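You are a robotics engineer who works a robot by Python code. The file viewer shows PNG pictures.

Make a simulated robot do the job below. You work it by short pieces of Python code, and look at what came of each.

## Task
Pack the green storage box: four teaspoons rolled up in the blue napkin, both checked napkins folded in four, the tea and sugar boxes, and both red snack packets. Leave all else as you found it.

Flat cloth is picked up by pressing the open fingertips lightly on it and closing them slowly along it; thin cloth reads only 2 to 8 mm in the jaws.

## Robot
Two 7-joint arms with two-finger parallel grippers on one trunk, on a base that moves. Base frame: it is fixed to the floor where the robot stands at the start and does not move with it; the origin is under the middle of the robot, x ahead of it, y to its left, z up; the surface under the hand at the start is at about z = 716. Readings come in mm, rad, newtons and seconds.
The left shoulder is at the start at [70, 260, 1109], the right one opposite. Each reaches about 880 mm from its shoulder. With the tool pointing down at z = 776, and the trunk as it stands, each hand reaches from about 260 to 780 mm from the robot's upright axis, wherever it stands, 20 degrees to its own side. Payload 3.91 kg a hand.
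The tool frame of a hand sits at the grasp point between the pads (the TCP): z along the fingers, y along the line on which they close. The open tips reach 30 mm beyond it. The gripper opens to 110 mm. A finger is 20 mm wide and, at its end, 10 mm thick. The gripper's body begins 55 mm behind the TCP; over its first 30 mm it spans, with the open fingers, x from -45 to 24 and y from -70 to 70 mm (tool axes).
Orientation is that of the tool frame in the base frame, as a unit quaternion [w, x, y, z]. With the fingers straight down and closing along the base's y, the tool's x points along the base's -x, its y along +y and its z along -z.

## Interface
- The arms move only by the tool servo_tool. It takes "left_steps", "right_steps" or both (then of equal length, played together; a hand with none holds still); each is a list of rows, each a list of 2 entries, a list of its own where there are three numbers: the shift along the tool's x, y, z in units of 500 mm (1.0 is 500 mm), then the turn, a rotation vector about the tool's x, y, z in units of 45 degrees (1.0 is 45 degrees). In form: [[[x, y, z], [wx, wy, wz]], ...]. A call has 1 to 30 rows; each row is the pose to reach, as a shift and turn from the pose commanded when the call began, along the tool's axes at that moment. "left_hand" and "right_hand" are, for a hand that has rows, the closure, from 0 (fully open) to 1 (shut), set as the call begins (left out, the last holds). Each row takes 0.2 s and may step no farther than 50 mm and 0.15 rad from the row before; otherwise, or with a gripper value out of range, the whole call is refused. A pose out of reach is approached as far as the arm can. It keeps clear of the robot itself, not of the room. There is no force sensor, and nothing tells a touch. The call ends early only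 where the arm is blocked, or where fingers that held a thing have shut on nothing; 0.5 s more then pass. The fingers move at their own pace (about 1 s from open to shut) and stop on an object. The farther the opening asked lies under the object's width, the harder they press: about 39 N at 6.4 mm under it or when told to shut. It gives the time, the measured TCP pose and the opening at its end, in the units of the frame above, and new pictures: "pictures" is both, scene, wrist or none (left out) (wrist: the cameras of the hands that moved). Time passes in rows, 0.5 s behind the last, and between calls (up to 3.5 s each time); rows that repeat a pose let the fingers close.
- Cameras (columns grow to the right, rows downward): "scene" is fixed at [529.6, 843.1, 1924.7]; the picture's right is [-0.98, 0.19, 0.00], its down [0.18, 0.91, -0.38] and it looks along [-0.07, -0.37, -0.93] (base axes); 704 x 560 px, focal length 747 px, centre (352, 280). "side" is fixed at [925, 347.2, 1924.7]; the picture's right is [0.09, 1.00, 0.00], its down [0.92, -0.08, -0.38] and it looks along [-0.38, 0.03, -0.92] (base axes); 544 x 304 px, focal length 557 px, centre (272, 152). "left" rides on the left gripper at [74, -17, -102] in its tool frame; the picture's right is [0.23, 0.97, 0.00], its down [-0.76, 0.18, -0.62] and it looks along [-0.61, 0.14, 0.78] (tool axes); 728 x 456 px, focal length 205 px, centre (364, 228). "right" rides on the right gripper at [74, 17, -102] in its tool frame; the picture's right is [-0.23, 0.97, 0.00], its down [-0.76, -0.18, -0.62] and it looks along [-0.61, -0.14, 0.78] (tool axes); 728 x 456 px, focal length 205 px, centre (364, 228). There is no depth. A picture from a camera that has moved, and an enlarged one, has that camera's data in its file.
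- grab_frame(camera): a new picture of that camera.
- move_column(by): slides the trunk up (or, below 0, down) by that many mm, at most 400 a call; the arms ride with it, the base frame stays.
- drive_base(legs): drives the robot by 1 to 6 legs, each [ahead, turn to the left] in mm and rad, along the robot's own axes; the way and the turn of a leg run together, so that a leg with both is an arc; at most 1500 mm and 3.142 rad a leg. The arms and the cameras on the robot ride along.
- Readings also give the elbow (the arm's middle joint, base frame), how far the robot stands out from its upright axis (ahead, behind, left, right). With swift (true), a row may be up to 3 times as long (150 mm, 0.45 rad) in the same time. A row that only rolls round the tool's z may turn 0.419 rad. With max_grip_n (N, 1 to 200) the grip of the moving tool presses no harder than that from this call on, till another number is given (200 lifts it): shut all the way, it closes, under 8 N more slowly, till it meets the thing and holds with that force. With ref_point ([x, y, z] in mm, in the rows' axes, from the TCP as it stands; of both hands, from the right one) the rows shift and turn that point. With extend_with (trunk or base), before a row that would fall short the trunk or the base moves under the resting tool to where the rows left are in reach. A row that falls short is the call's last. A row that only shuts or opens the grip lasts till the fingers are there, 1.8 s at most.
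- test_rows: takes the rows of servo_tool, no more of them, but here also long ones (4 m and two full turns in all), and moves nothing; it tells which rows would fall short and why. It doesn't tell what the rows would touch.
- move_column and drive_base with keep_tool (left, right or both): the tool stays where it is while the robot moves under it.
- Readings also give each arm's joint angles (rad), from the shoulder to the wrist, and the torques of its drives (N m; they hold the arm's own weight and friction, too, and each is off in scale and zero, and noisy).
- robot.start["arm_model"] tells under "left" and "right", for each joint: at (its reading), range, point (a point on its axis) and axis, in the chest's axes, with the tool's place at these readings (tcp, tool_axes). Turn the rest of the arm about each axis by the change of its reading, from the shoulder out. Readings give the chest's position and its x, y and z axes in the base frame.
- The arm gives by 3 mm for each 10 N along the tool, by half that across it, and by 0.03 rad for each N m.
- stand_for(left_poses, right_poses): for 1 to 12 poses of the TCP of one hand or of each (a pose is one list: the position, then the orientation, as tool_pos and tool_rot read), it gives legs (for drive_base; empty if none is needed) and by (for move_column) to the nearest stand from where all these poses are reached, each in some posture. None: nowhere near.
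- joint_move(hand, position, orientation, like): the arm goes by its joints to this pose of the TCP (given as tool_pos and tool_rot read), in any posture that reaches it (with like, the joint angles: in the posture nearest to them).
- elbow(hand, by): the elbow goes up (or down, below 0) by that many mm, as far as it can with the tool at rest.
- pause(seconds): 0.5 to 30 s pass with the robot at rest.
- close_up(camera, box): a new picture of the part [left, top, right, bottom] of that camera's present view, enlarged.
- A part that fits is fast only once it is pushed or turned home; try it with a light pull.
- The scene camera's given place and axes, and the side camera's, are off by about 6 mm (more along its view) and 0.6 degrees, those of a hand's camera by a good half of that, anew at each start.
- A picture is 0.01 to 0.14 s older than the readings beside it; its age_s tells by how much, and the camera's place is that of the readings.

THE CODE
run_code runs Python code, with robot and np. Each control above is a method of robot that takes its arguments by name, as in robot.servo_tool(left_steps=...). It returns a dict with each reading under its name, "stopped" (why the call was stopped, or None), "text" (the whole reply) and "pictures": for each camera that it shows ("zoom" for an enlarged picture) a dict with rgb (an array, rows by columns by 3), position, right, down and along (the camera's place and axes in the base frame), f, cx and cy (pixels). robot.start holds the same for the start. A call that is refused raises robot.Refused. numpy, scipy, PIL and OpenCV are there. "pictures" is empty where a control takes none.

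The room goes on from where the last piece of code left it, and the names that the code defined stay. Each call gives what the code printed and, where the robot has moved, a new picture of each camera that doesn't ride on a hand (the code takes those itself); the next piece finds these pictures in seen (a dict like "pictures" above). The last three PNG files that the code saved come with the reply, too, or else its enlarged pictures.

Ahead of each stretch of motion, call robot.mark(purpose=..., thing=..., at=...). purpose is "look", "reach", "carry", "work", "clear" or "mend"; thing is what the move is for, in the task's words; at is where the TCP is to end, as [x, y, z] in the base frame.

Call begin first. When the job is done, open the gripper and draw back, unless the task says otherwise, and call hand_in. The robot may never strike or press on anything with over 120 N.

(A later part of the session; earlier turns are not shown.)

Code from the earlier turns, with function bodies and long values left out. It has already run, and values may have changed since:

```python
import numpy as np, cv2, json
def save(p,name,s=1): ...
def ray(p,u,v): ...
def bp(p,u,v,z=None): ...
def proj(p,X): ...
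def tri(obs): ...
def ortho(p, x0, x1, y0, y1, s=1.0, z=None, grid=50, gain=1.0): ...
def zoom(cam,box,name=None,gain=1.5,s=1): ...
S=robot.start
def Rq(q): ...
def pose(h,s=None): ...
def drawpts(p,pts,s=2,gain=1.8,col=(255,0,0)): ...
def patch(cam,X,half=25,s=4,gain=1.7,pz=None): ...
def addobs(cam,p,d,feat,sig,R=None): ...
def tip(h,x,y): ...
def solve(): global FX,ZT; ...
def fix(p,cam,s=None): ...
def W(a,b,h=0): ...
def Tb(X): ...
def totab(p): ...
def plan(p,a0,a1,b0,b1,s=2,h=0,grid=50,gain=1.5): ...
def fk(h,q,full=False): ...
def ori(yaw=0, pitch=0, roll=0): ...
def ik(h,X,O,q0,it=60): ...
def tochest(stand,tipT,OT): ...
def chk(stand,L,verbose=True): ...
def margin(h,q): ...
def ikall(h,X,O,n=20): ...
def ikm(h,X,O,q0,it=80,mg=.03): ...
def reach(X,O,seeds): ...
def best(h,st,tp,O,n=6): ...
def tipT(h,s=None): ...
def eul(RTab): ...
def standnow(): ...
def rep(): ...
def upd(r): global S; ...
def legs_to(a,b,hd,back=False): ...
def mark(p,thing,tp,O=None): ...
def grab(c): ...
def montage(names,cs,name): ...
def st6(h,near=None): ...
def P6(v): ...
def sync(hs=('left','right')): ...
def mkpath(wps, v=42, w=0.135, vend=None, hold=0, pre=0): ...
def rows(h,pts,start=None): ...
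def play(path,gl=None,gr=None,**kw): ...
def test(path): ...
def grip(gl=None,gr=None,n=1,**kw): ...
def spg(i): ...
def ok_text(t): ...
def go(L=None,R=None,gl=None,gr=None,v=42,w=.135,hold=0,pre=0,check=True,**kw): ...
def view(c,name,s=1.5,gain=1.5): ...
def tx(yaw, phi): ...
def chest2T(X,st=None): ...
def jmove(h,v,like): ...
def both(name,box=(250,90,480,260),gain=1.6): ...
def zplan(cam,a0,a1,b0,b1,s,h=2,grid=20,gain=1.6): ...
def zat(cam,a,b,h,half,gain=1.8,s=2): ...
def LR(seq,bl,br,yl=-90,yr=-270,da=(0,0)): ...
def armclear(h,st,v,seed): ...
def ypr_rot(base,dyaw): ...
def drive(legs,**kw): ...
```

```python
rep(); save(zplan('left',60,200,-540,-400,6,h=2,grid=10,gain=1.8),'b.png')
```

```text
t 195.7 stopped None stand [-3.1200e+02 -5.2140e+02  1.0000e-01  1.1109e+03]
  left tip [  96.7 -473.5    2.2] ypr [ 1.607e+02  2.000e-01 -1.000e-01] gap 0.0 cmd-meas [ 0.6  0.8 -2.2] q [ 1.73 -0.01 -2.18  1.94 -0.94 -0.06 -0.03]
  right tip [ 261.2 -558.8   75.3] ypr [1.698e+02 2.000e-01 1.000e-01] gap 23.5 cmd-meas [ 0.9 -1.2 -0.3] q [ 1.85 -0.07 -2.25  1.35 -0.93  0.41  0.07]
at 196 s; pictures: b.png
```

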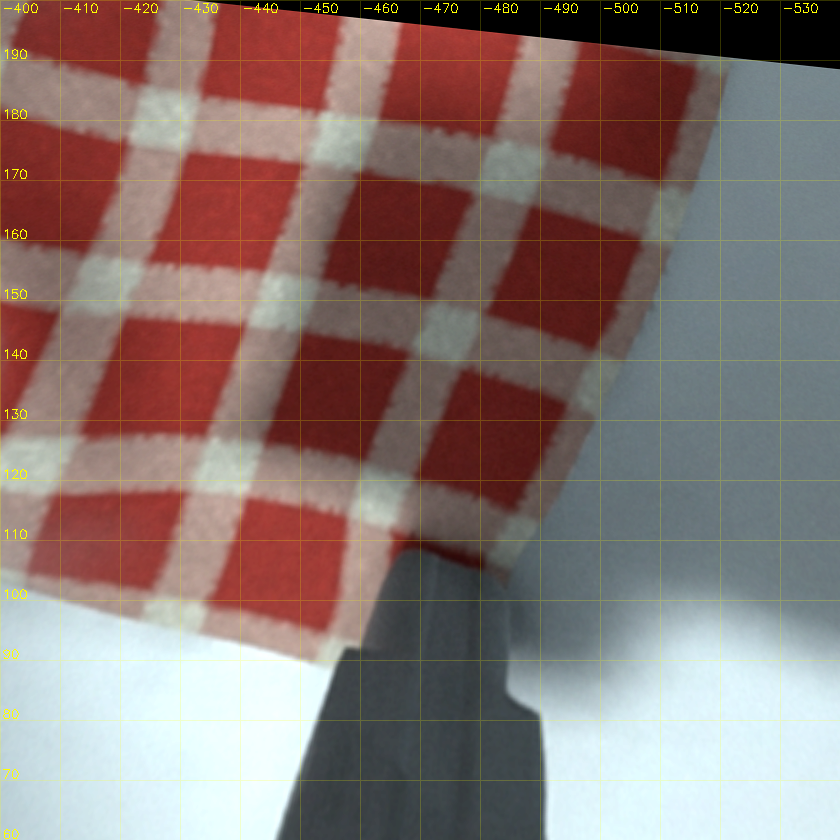

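```python
go(L=[[98,-471,7,-199,0,0]],v=8,check=False)
go(L=[[98.5,-467,7,-199,0,0]],gl=32,v=3,check=False,hold=1)
go(L=[[98.5,-467,-1,-199,0,0]],v=5,check=False)
save(zat('left',97,-473,2,45,s=1.),'w0.png')
grip(gl=0,max_grip_n=7.5); rep()
save(zat('left',97,-473,2,45,s=1.4),'w.png')
```

```text
t 200.6 stopped None stand [-3.1230e+02 -5.2110e+02  1.0000e-01  1.1109e+03]
  left tip [  98.4 -467.1    2.2] ypr [161.    0.3   0.2] gap 1.8 cmd-meas [ 0.2  0.2 -3.2] q [ 1.73  0.01 -2.19  1.94 -0.94 -0.06 -0.04]
  right tip [ 261.1 -558.4   75.4] ypr [1.698e+02 2.000e-01 1.000e-01] gap 23.5 cmd-meas [ 1.  -1.5 -0.4] q [ 1.85 -0.07 -2.25  1.35 -0.93  0.41  0.07]
at 201 s; pictures: scene, side, w0.png, w.png
```

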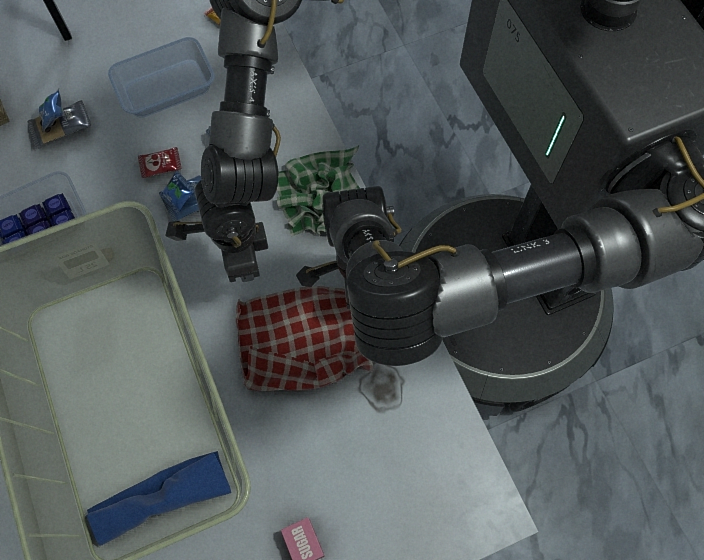

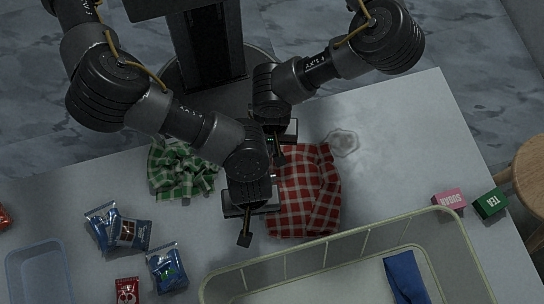

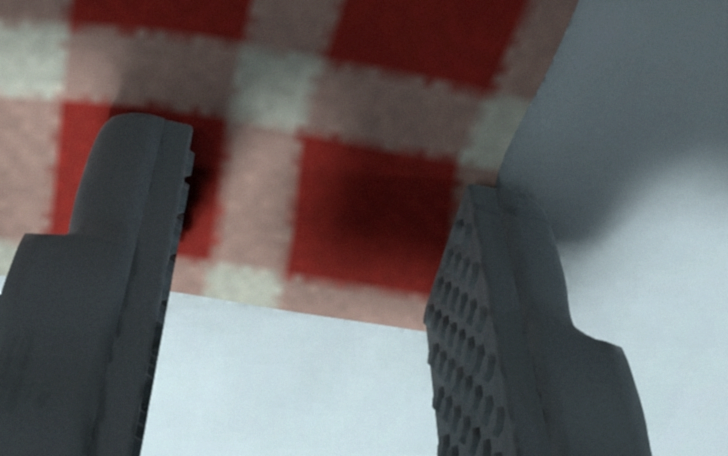

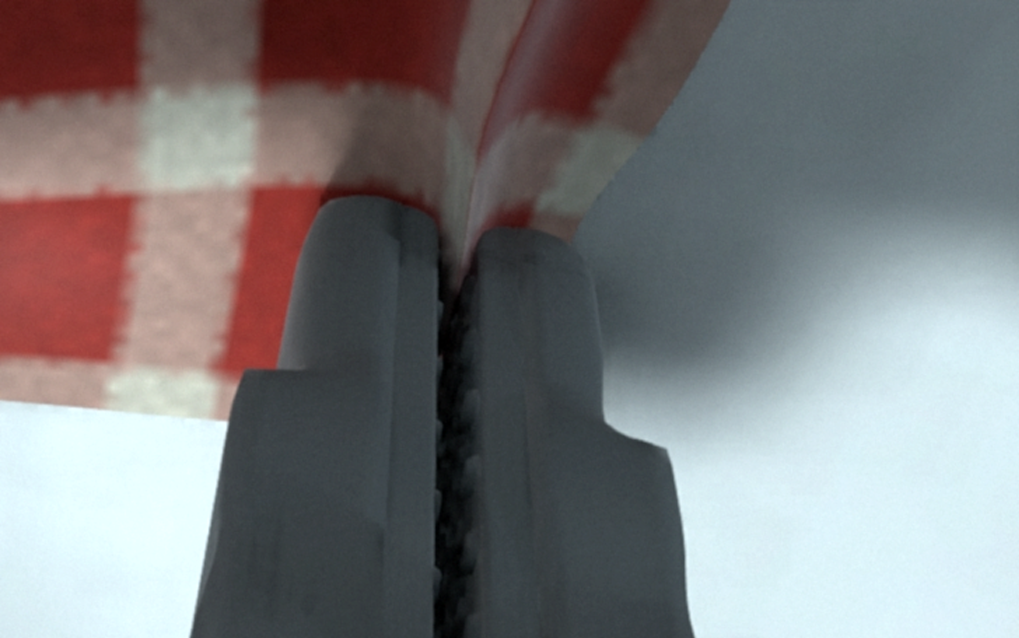

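```python
go(L=[[94,-467,8,-198,0,0],[50,-466,8,-190,0,0]],gl=0,max_grip_n=15,v=18); rep()
save(zplan('right',160,330,-580,-400,5,h=2,gain=1.6),'a.png'); save(zplan('scene',20,330,-580,-300,3.2,h=2,gain=2.),'c.png')
```

```text
t 202.1 stopped None stand [-3.1160e+02 -5.2120e+02  1.0000e-01  1.1091e+03]
  left tip [  49.7 -465.8    8.4] ypr [ 1.701e+02 -1.000e-01  1.000e-01] gap 2.2 cmd-meas [ 0.2 -0.2 -0.4] q [ 1.74 -0.02 -2.16  2.1  -0.97 -0.14  0.29]
  right tip [ 261.5 -558.6   75.1] ypr [1.698e+02 2.000e-01 1.000e-01] gap 23.5 cmd-meas [ 0.7 -1.4 -0.1] q [ 1.85 -0.07 -2.25  1.35 -0.94  0.41  0.07]
at 202 s; pictures: scene, side, a.png, c.png
```

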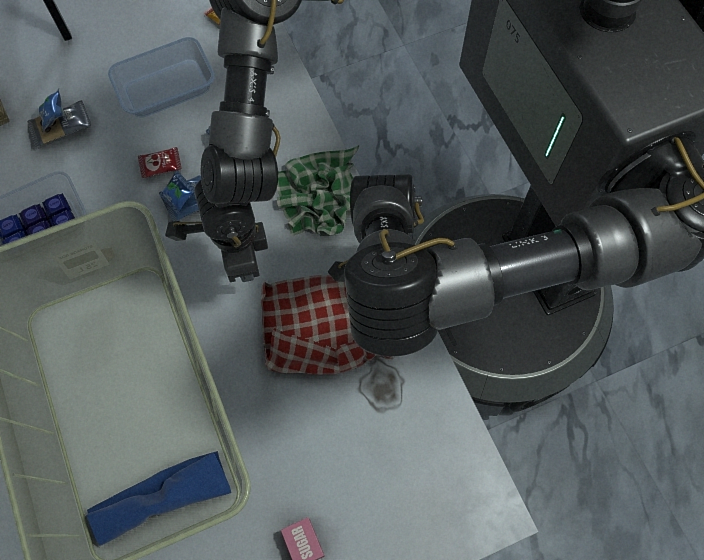

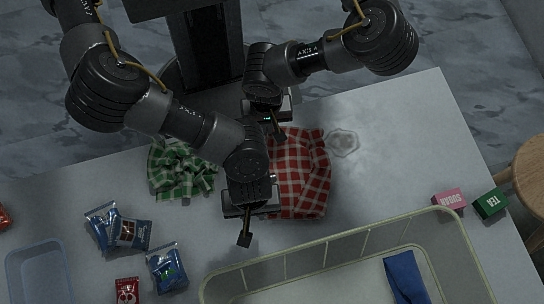

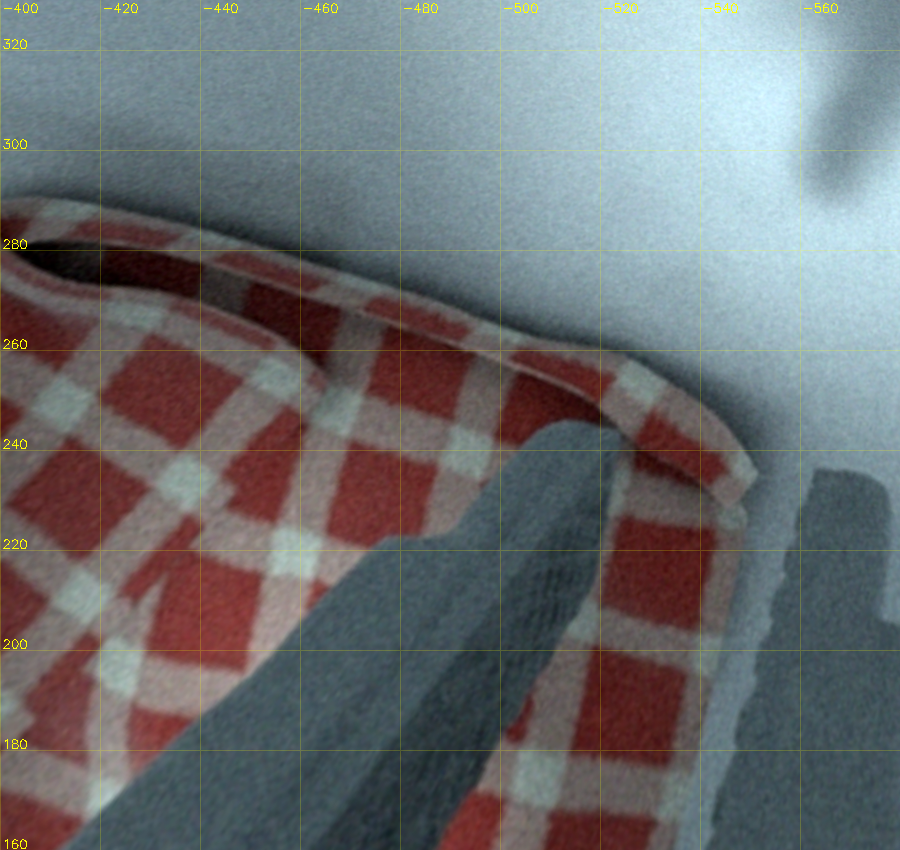

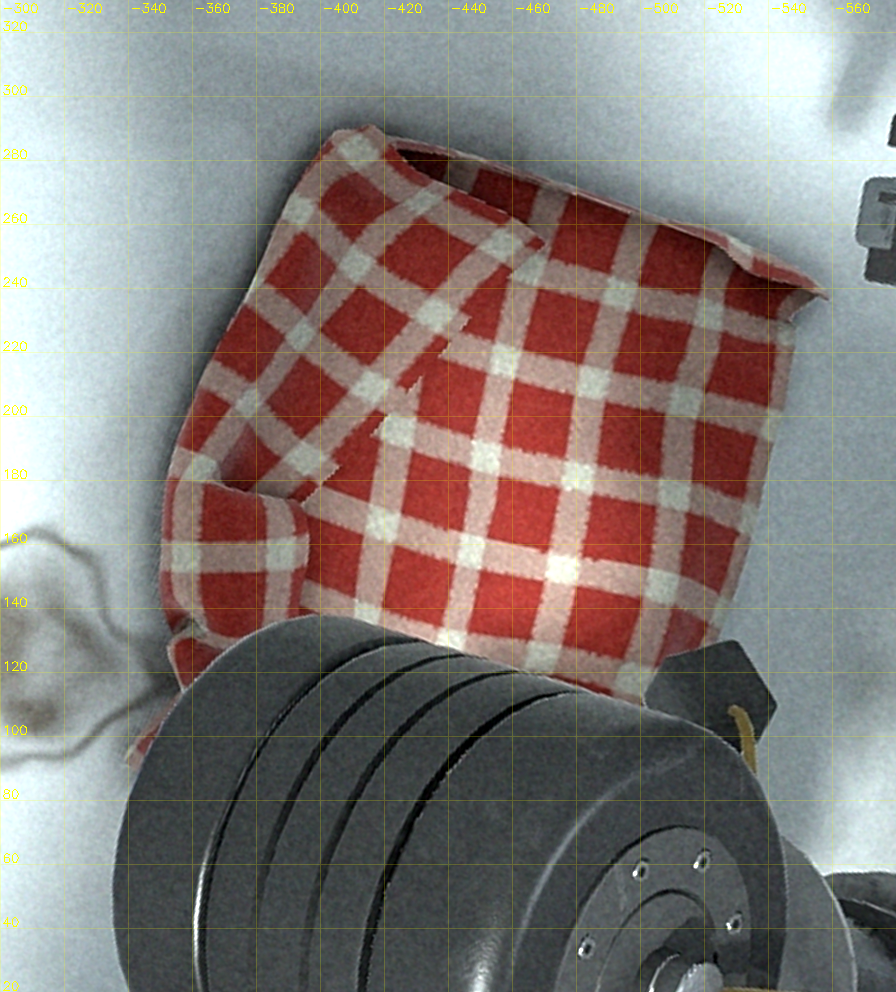

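```python
mark('mend','red checked napkin',(252,-531,0))
go(R=[[225,-535,40,-190,0,0],[213,-524,12,-190,0,0],[216,-524.5,4,-190,0,0],[235,-528,3.3,-190,0,0],[254,-531.5,3.3,-190,0,0]],gr=32,v=[30,25,10,9,9]); rep()
save(zat('right',258,-531,2,60,s=1.5),'a.png'); save(zplan('scene',150,330,-590,-400,5,h=2,gain=2.),'c.png')
```

```text
t 204.5 stopped None stand [-3.1160e+02 -5.2110e+02  1.0000e-01  1.1085e+03]
  left tip [  49.9 -465.8    8.4] ypr [ 1.7e+02 -1.0e-01  1.0e-01] gap 2.2 cmd-meas [ 0.  -0.1 -0.4] q [ 1.74 -0.02 -2.16  2.11 -0.98 -0.14  0.29]
  right tip [ 253.7 -530.3    3.9] ypr [1.698e+02 1.000e-01 1.000e-01] gap 31.4 cmd-meas [ 0.4 -1.1 -0.6] q [ 1.66 -0.13 -2.18  1.2  -1.    0.29 -0.  ]
at 205 s; pictures: scene, side, a.png, c.png
```

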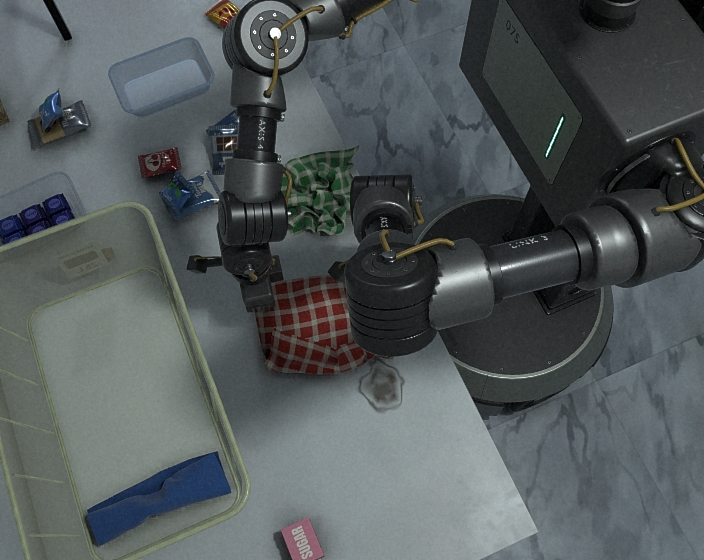

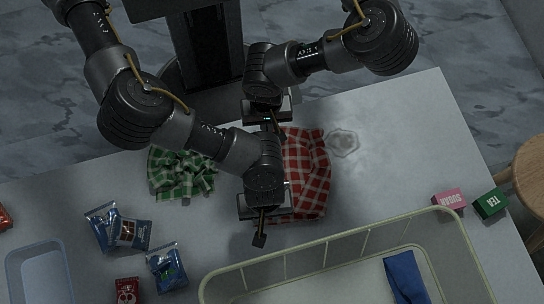

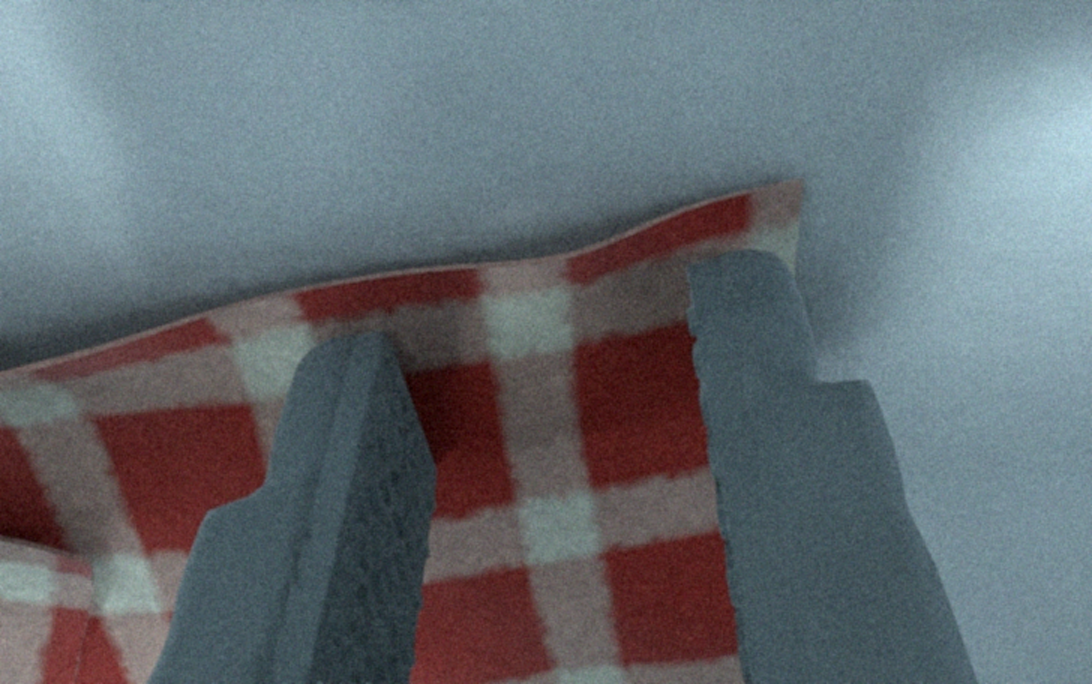

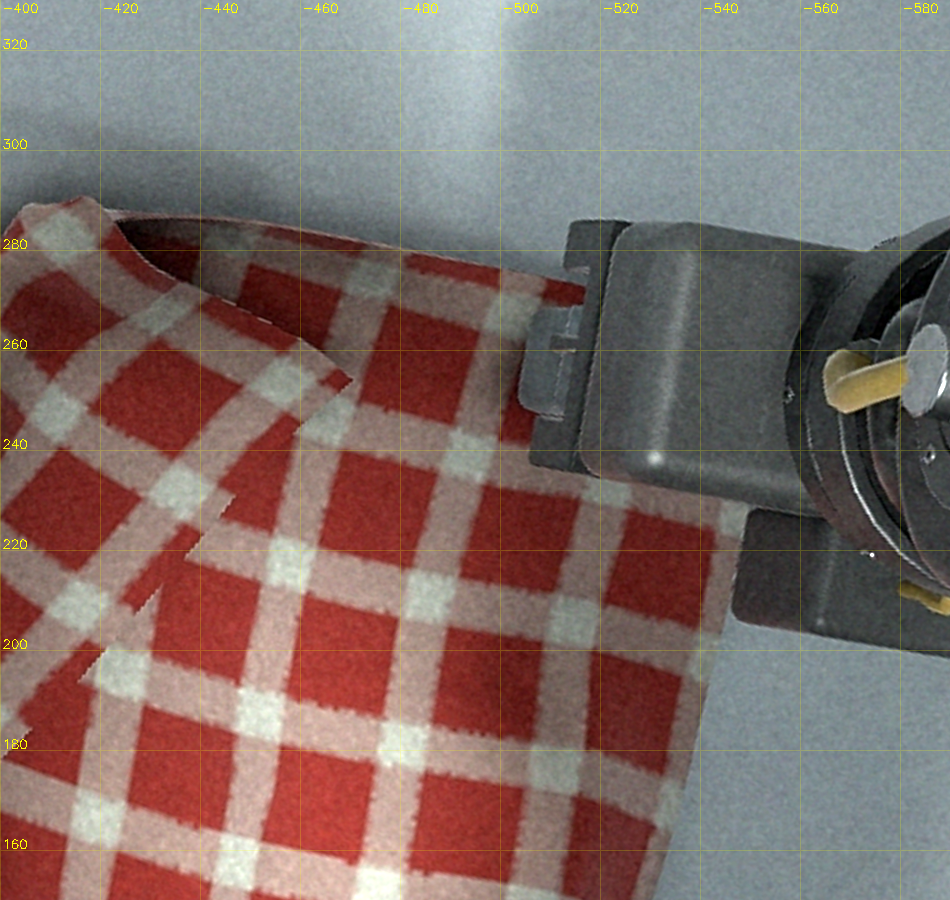

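```python
go(R=[[255,-534,3.3,-190,0,0],[255,-534,-1,-190,0,0]],v=4,check=False)
grip(gr=0,max_grip_n=7.5); print(S['right_finger_gap']); save(zat('right',258,-531,2,60,s=1.),'w.png')
assert 1<S['right_finger_gap']<9
def pair(ca,cb,h,th,half,yl,yr,p=0):
    d=np.array([np.cos(np.radians(th)),np.sin(np.radians(th))])*half
    return [ca-d[0],cb-d[1],h,yl,p,0],[ca+d[0],cb+d[1],h,yr,p,0]
mark('work','red checked napkin',(90,-440,235))
sq=[pair(152,-497,50,-21,106,-197,-197),pair(140,-475,150,-45,106,-225,-225),pair(105,-447,222,-78,106,-258,-258),pair(85,-440,232,-90,106,-270,-270)]
go(L=[s[0] for s in sq],R=[s[1] for s in sq],gl=0,gr=0,max_grip_n=15,v=38); rep()
save(zat('side',90,-440,130,220),'a.png'); both('w2.png',(180,60,560,300),1.8)
```

```text
2.2
t 211.4 stopped None stand [-3.1160e+02 -5.2140e+02  1.0000e-01  1.1088e+03]
  left tip [  84.5 -334.   232.6] ypr [90.1  0.1 -0.1] gap 2.2 cmd-meas [ 0.5 -0.1 -0.6] q [ 2.29  0.48 -2.02  2.31 -1.08  0.4  -1.35]
  right tip [  84.8 -545.6  231.5] ypr [89.9  0.3  0.2] gap 2.2 cmd-meas [ 0.3 -0.3  0.5] q [ 2.09  0.09 -1.72  2.04 -1.24  0.41  1.99]
at 212 s; pictures: scene, side, w.png, a.png, w2.png
```

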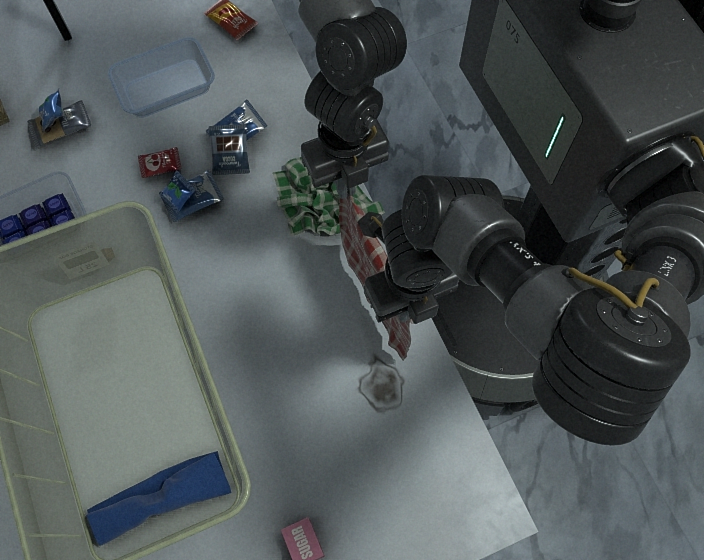

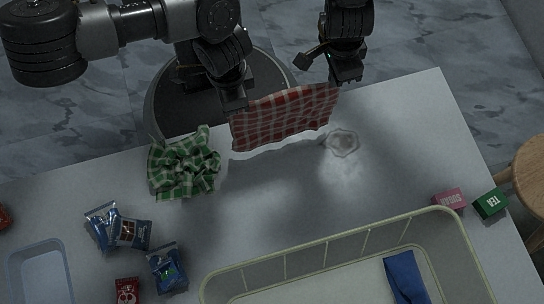

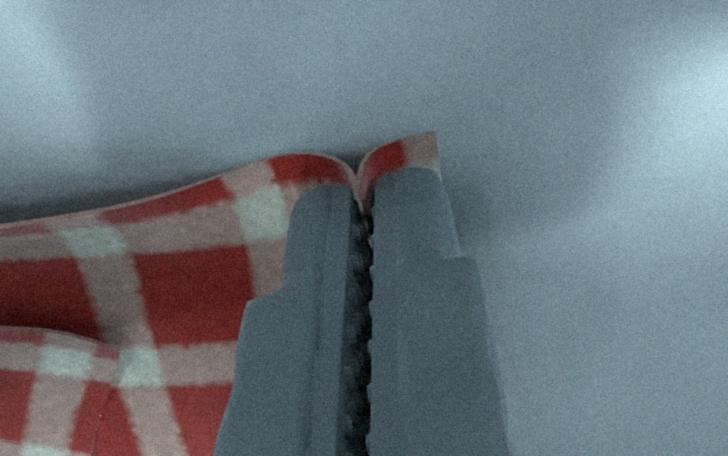

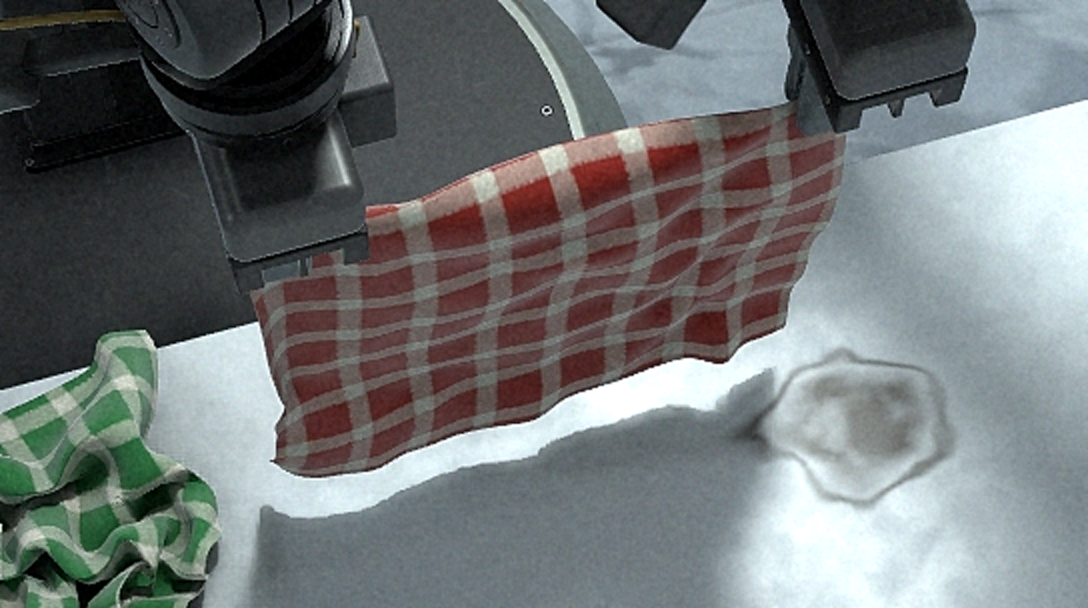

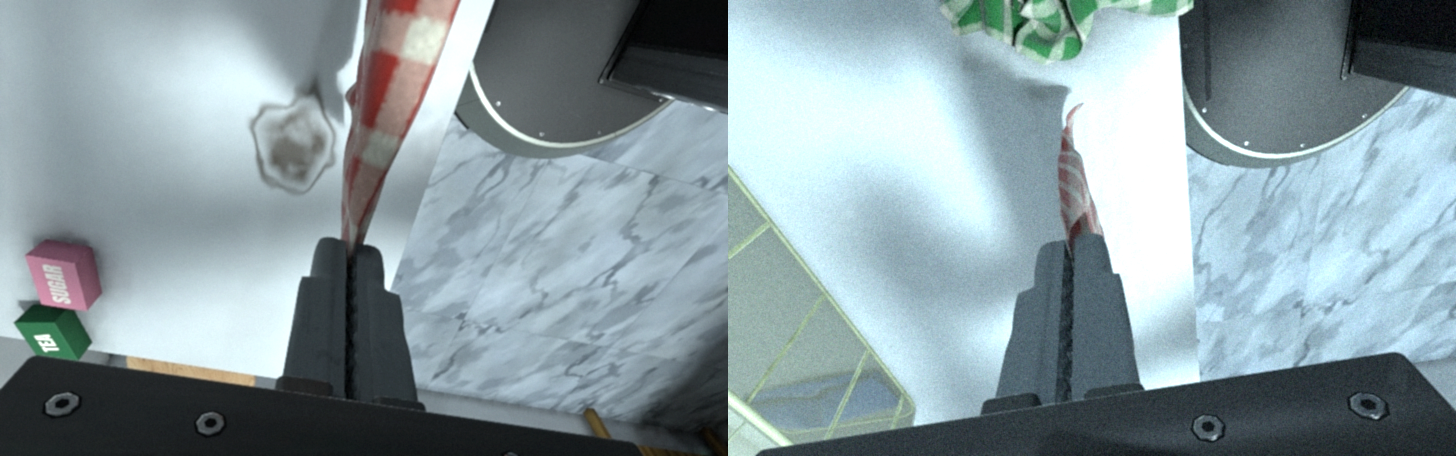

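```python
seq=[(87,208,0),(104,186,0),(132,172,0),(178,134,0),(230,86,0)]
go(**LR(seq,-334,-546,yl=-270),v=26); rep()
save(zplan('left',40,280,-460,-280,4,h=2,gain=1.8),'a.png'); save(zplan('right',40,280,-600,-420,4,h=2,gain=1.6),'b.png'); save(zplan('scene',40,300,-600,-280,3.2,h=2,gain=2.),'c.png')
```

```text
t 214.9 stopped None stand [-3.1190e+02 -5.2100e+02  1.0000e-01  1.1093e+03]
  left tip [ 229.5 -333.6   86.3] ypr [90.2  0.1 -0.1] gap 2.2 cmd-meas [ 0.5 -0.5 -0.3] q [ 1.9   0.34 -2.21  1.71 -1.01  0.23 -1.8 ]
  right tip [ 229.3 -545.    86.3] ypr [90.   0.2 -0. ] gap 2.2 cmd-meas [ 0.7 -1.1 -0.3] q [ 1.8  -0.02 -2.04  1.45 -1.13  0.28  1.47]
at 215 s; pictures: scene, side, a.png, b.png, c.png
```

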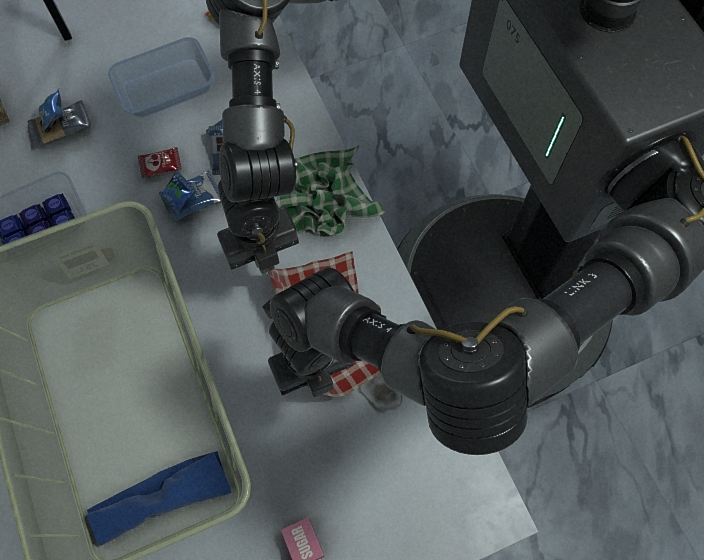

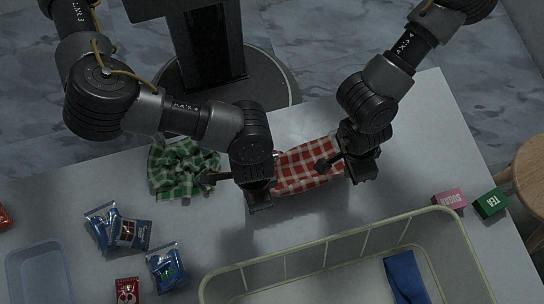

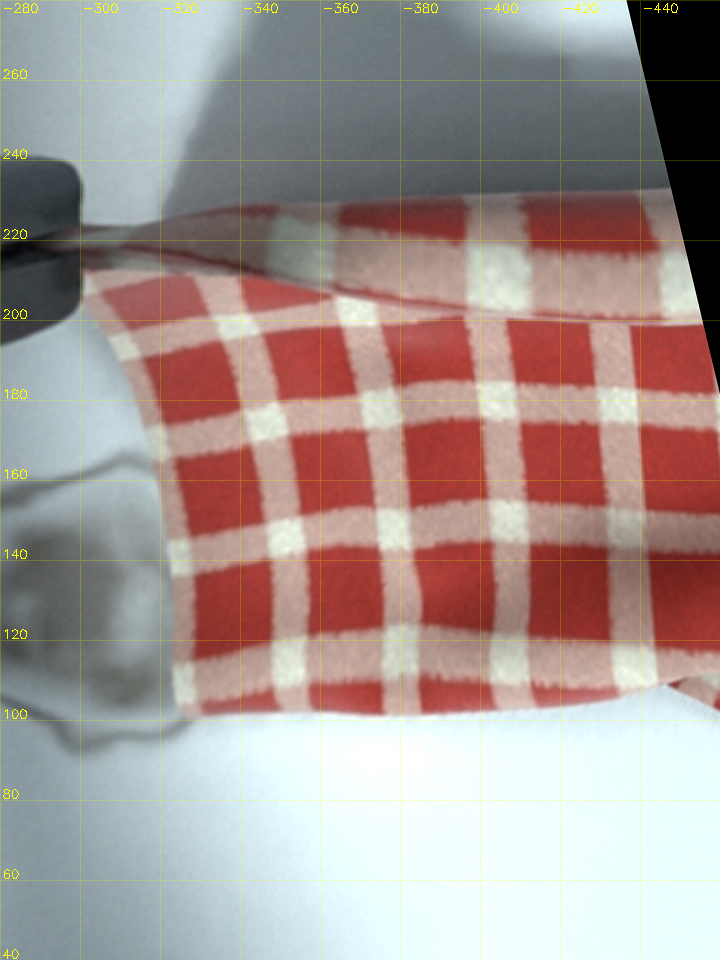

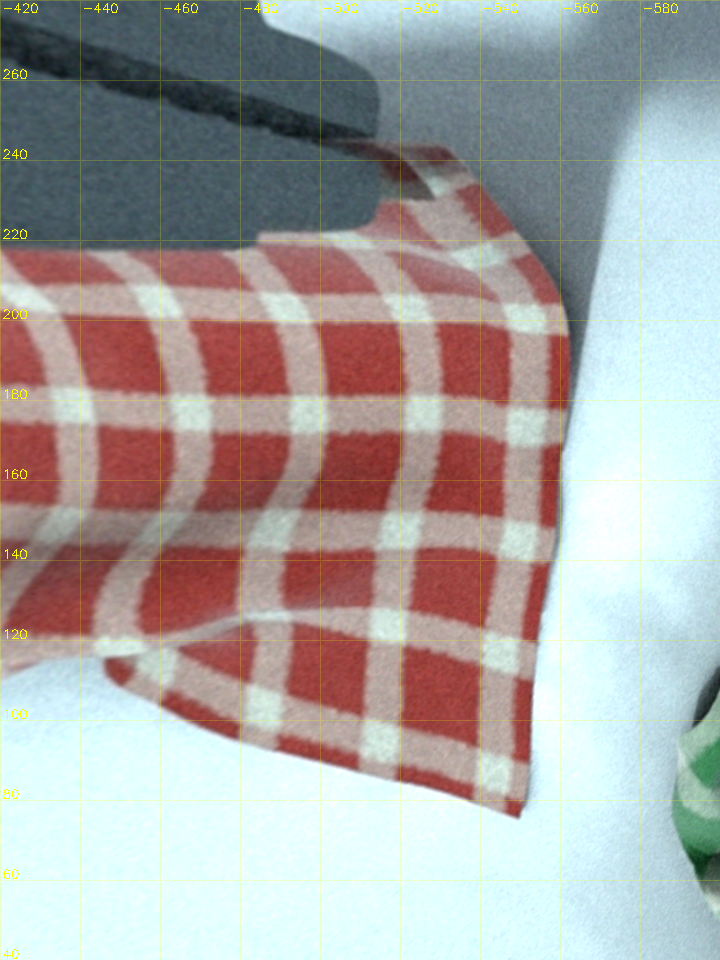

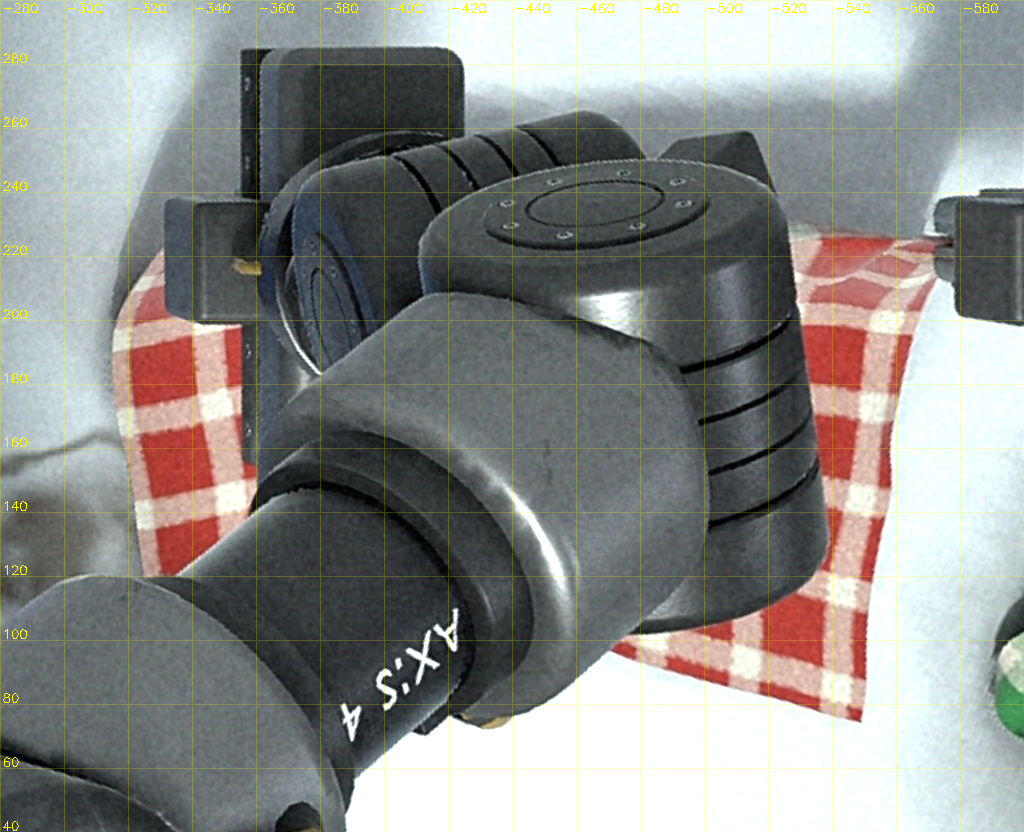

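```python
mark('mend','red checked napkin',(65,-440,222))
seq=[(185,145,0),(125,205,0),(62,222,0)]
go(**LR(seq,-334,-546,yl=-270),v=34); rep()
save(zat('side',62,-440,100,180),'a.png'); both('w2.png',(250,80,480,230),1.8); save(zplan('scene',0,160,-600,-280,3.2,h=15,gain=2.),'c.png')
```

```text
t 217.2 stopped None stand [-3.1140e+02 -5.2100e+02  1.0000e-01  1.1088e+03]
  left tip [  61.3 -333.7  221.8] ypr [90.2 -0.  -0.2] gap 2.2 cmd-meas [ 0.7 -0.4  0.2] q [ 2.26  0.49 -1.97  2.41 -1.09  0.36 -1.25]
  right tip [  61.8 -544.8  221.5] ypr [90.   0.2 -0. ] gap 2.2 cmd-meas [ 0.3 -1.2  0.5] q [ 2.08  0.07 -1.7   2.12 -1.23  0.38  2.09]
at 221 s; pictures: scene, side, a.png, w2.png, c.png
```

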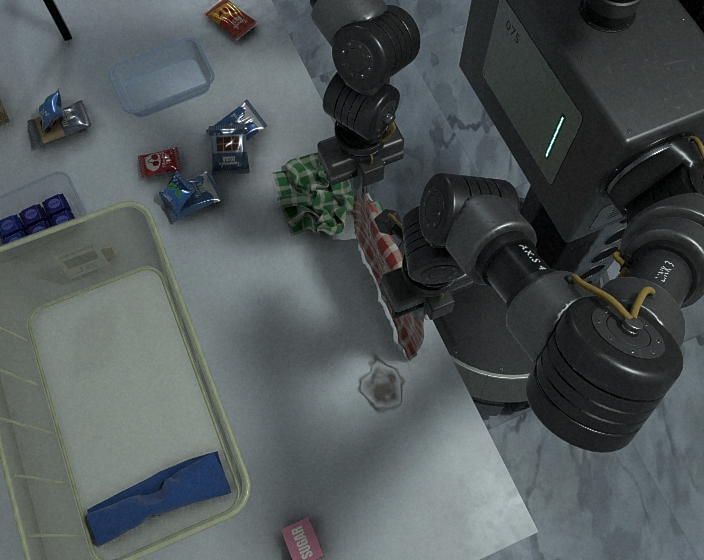

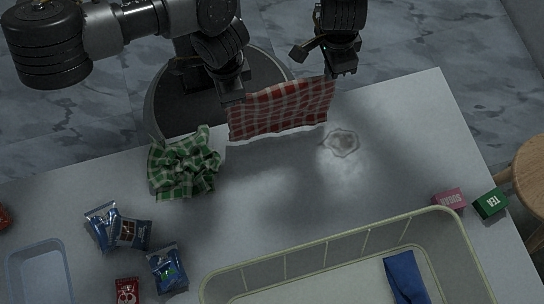

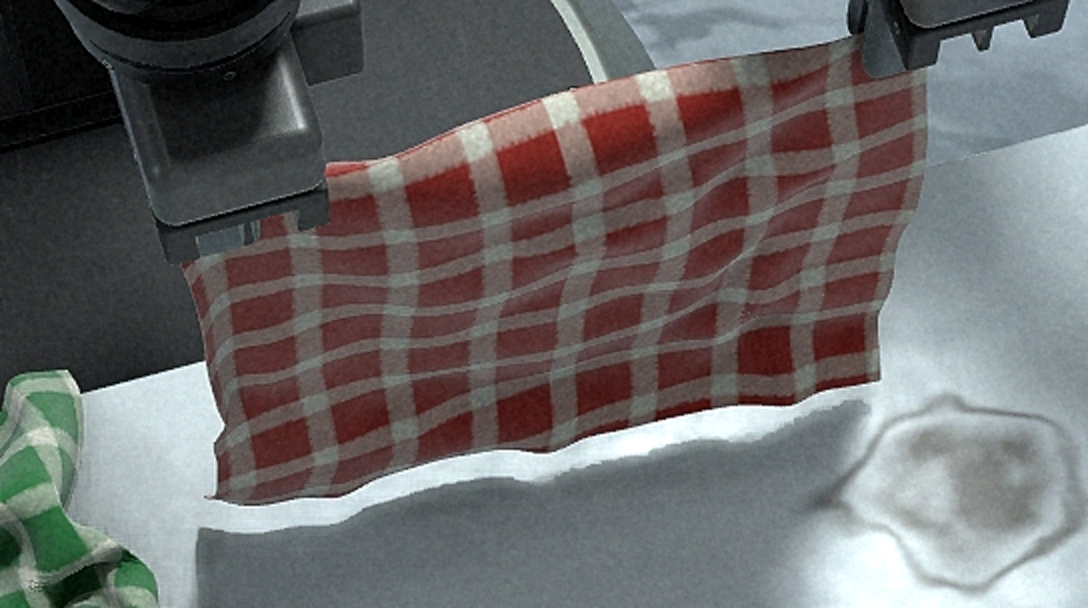

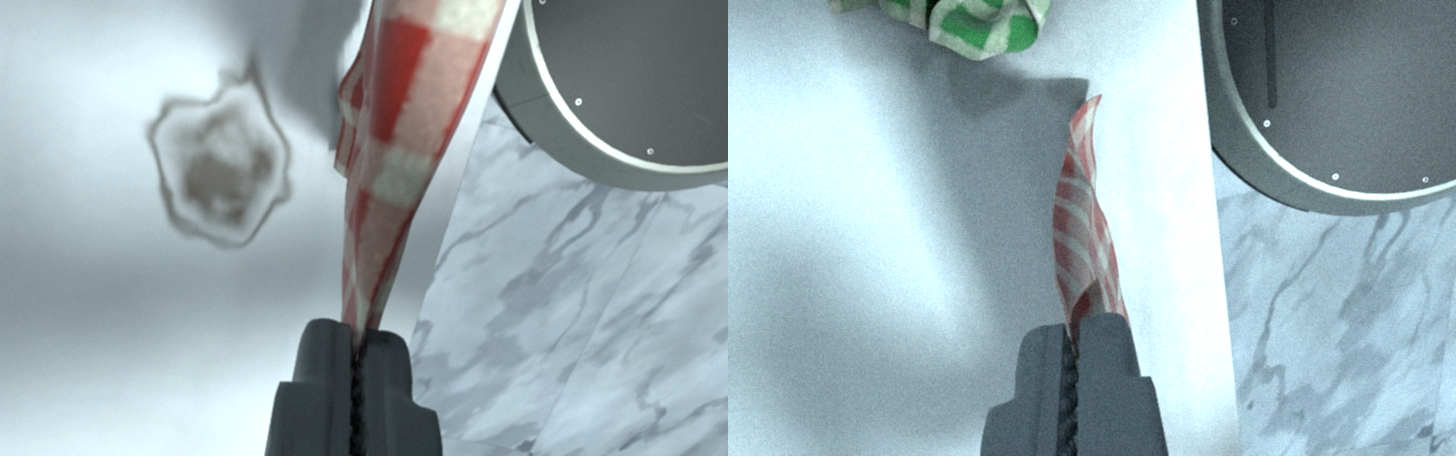

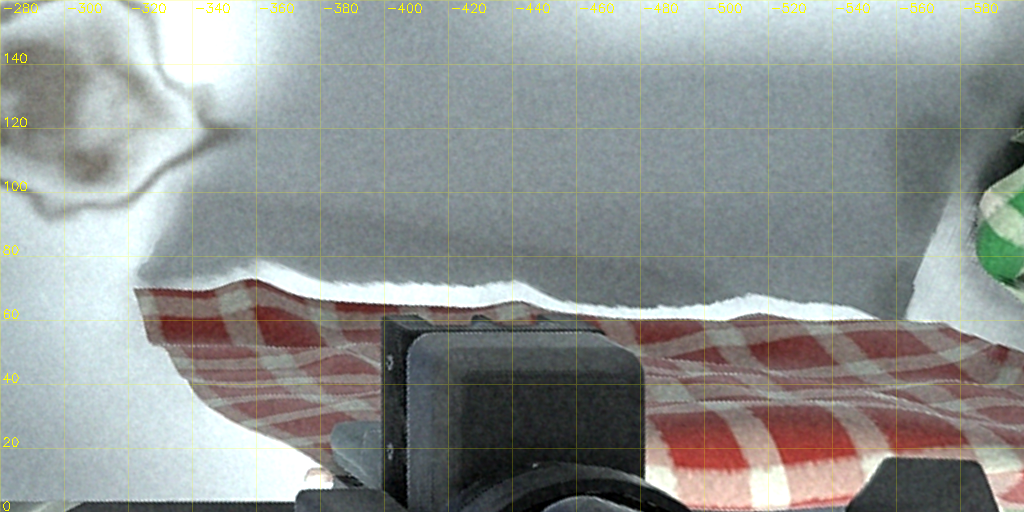

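```python
mark('work','red checked napkin',(240,-440,86))
seq=[(65,206,0),(78,199,0),(128,197,0),(155,180,0),(196,140,0),(245,88,0)]
go(**LR(seq,-334,-546,yl=-270),v=[14,14,16,22,26,26]); rep()
save(zplan('left',60,280,-460,-280,4,h=2,gain=1.8),'a.png'); save(zplan('right',60,280,-600,-420,4,h=2,gain=1.6),'b.png')
```

```text
t 224.2 stopped None stand [-3.1180e+02 -5.2100e+02  1.0000e-01  1.1089e+03]
  left tip [ 244.5 -334.    88.2] ypr [90.2  0.1 -0.1] gap 2.2 cmd-meas [ 0.6 -0.1 -0.2] q [ 1.88  0.33 -2.18  1.64 -1.04  0.26 -1.85]
  right tip [ 244.8 -545.1   88.7] ypr [90.   0.2 -0. ] gap 2.2 cmd-meas [ 0.3 -0.9 -0.7] q [ 1.8  -0.03 -2.05  1.37 -1.14  0.32  1.42]
at 224 s; pictures: scene, side, a.png, b.png
```

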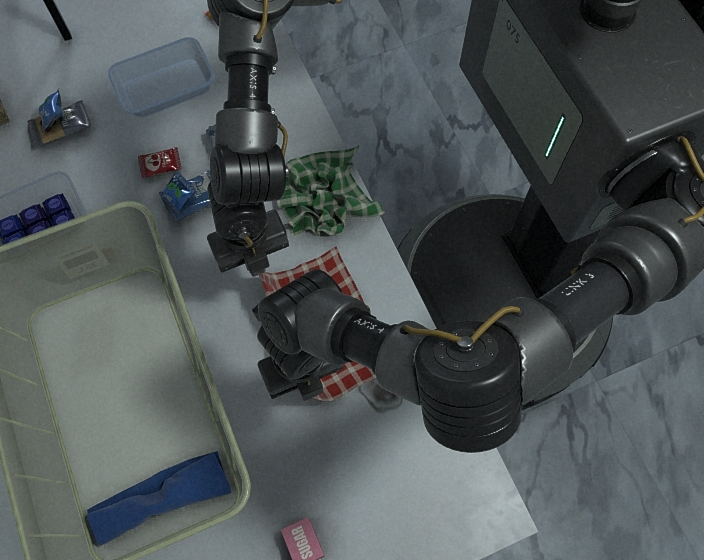

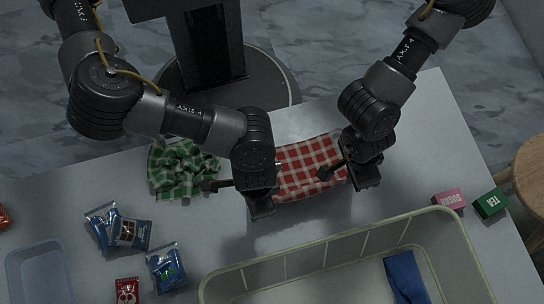

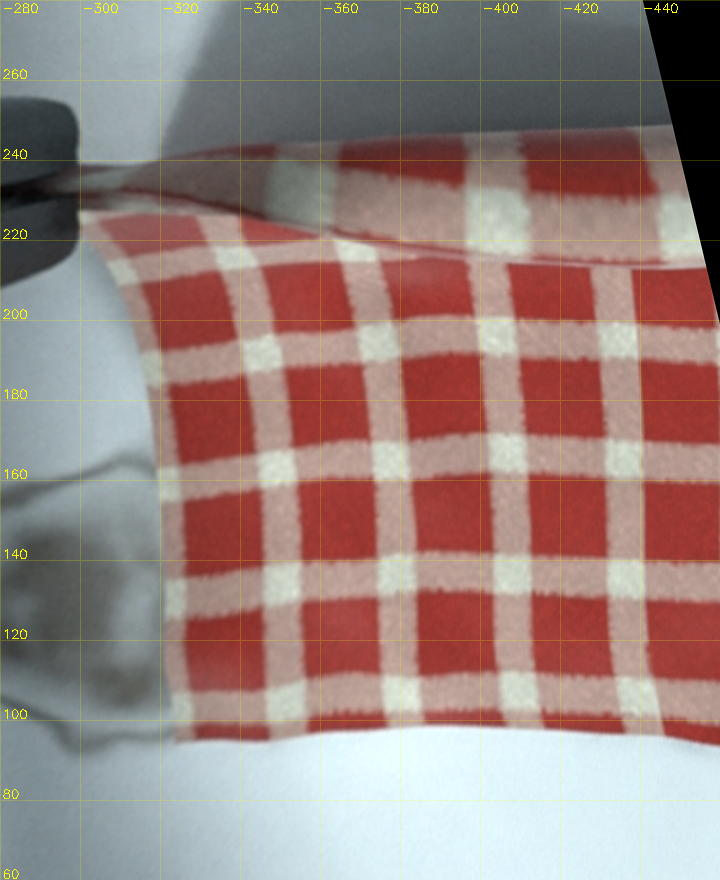

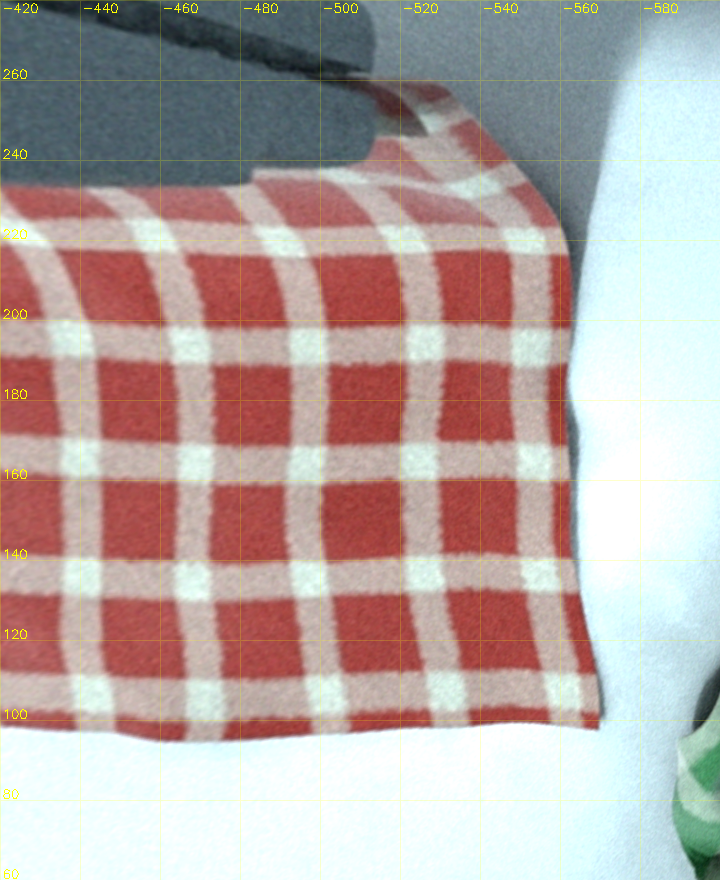

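```python
seq=[(214,88,0),(181,76,0),(154,52,0),(139,24,0),(135,8,0)]
go(**LR(seq,-337,-551,yl=-270,da=(-1,1)),v=[24,22,20,16,12]); rep()
save(zplan('left',60,260,-460,-280,4,h=4,gain=1.8),'a.png'); save(zplan('right',60,260,-600,-420,4,h=4,gain=1.6),'b.png'); save(zplan('side',60,280,-600,-280,3.5,h=4,gain=2.),'c.png')
```

```text
t 226.6 stopped None stand [-3.1160e+02 -5.2110e+02  1.0000e-01  1.1084e+03]
  left tip [ 133.7 -336.9    7.8] ypr [90.2  0.1 -0.1] gap 2.2 cmd-meas [ 0.4 -0.1  0.2] q [ 1.71  0.4  -2.16  2.01 -1.03 -0.1  -1.6 ]
  right tip [ 136.1 -549.7    7.7] ypr [90.   0.1  0.1] gap 2.2 cmd-meas [-0.  -1.2  0.3] q [ 1.66  0.01 -2.05  1.76 -1.08  0.    1.73]
at 227 s; pictures: scene, side, a.png, b.png, c.png
```

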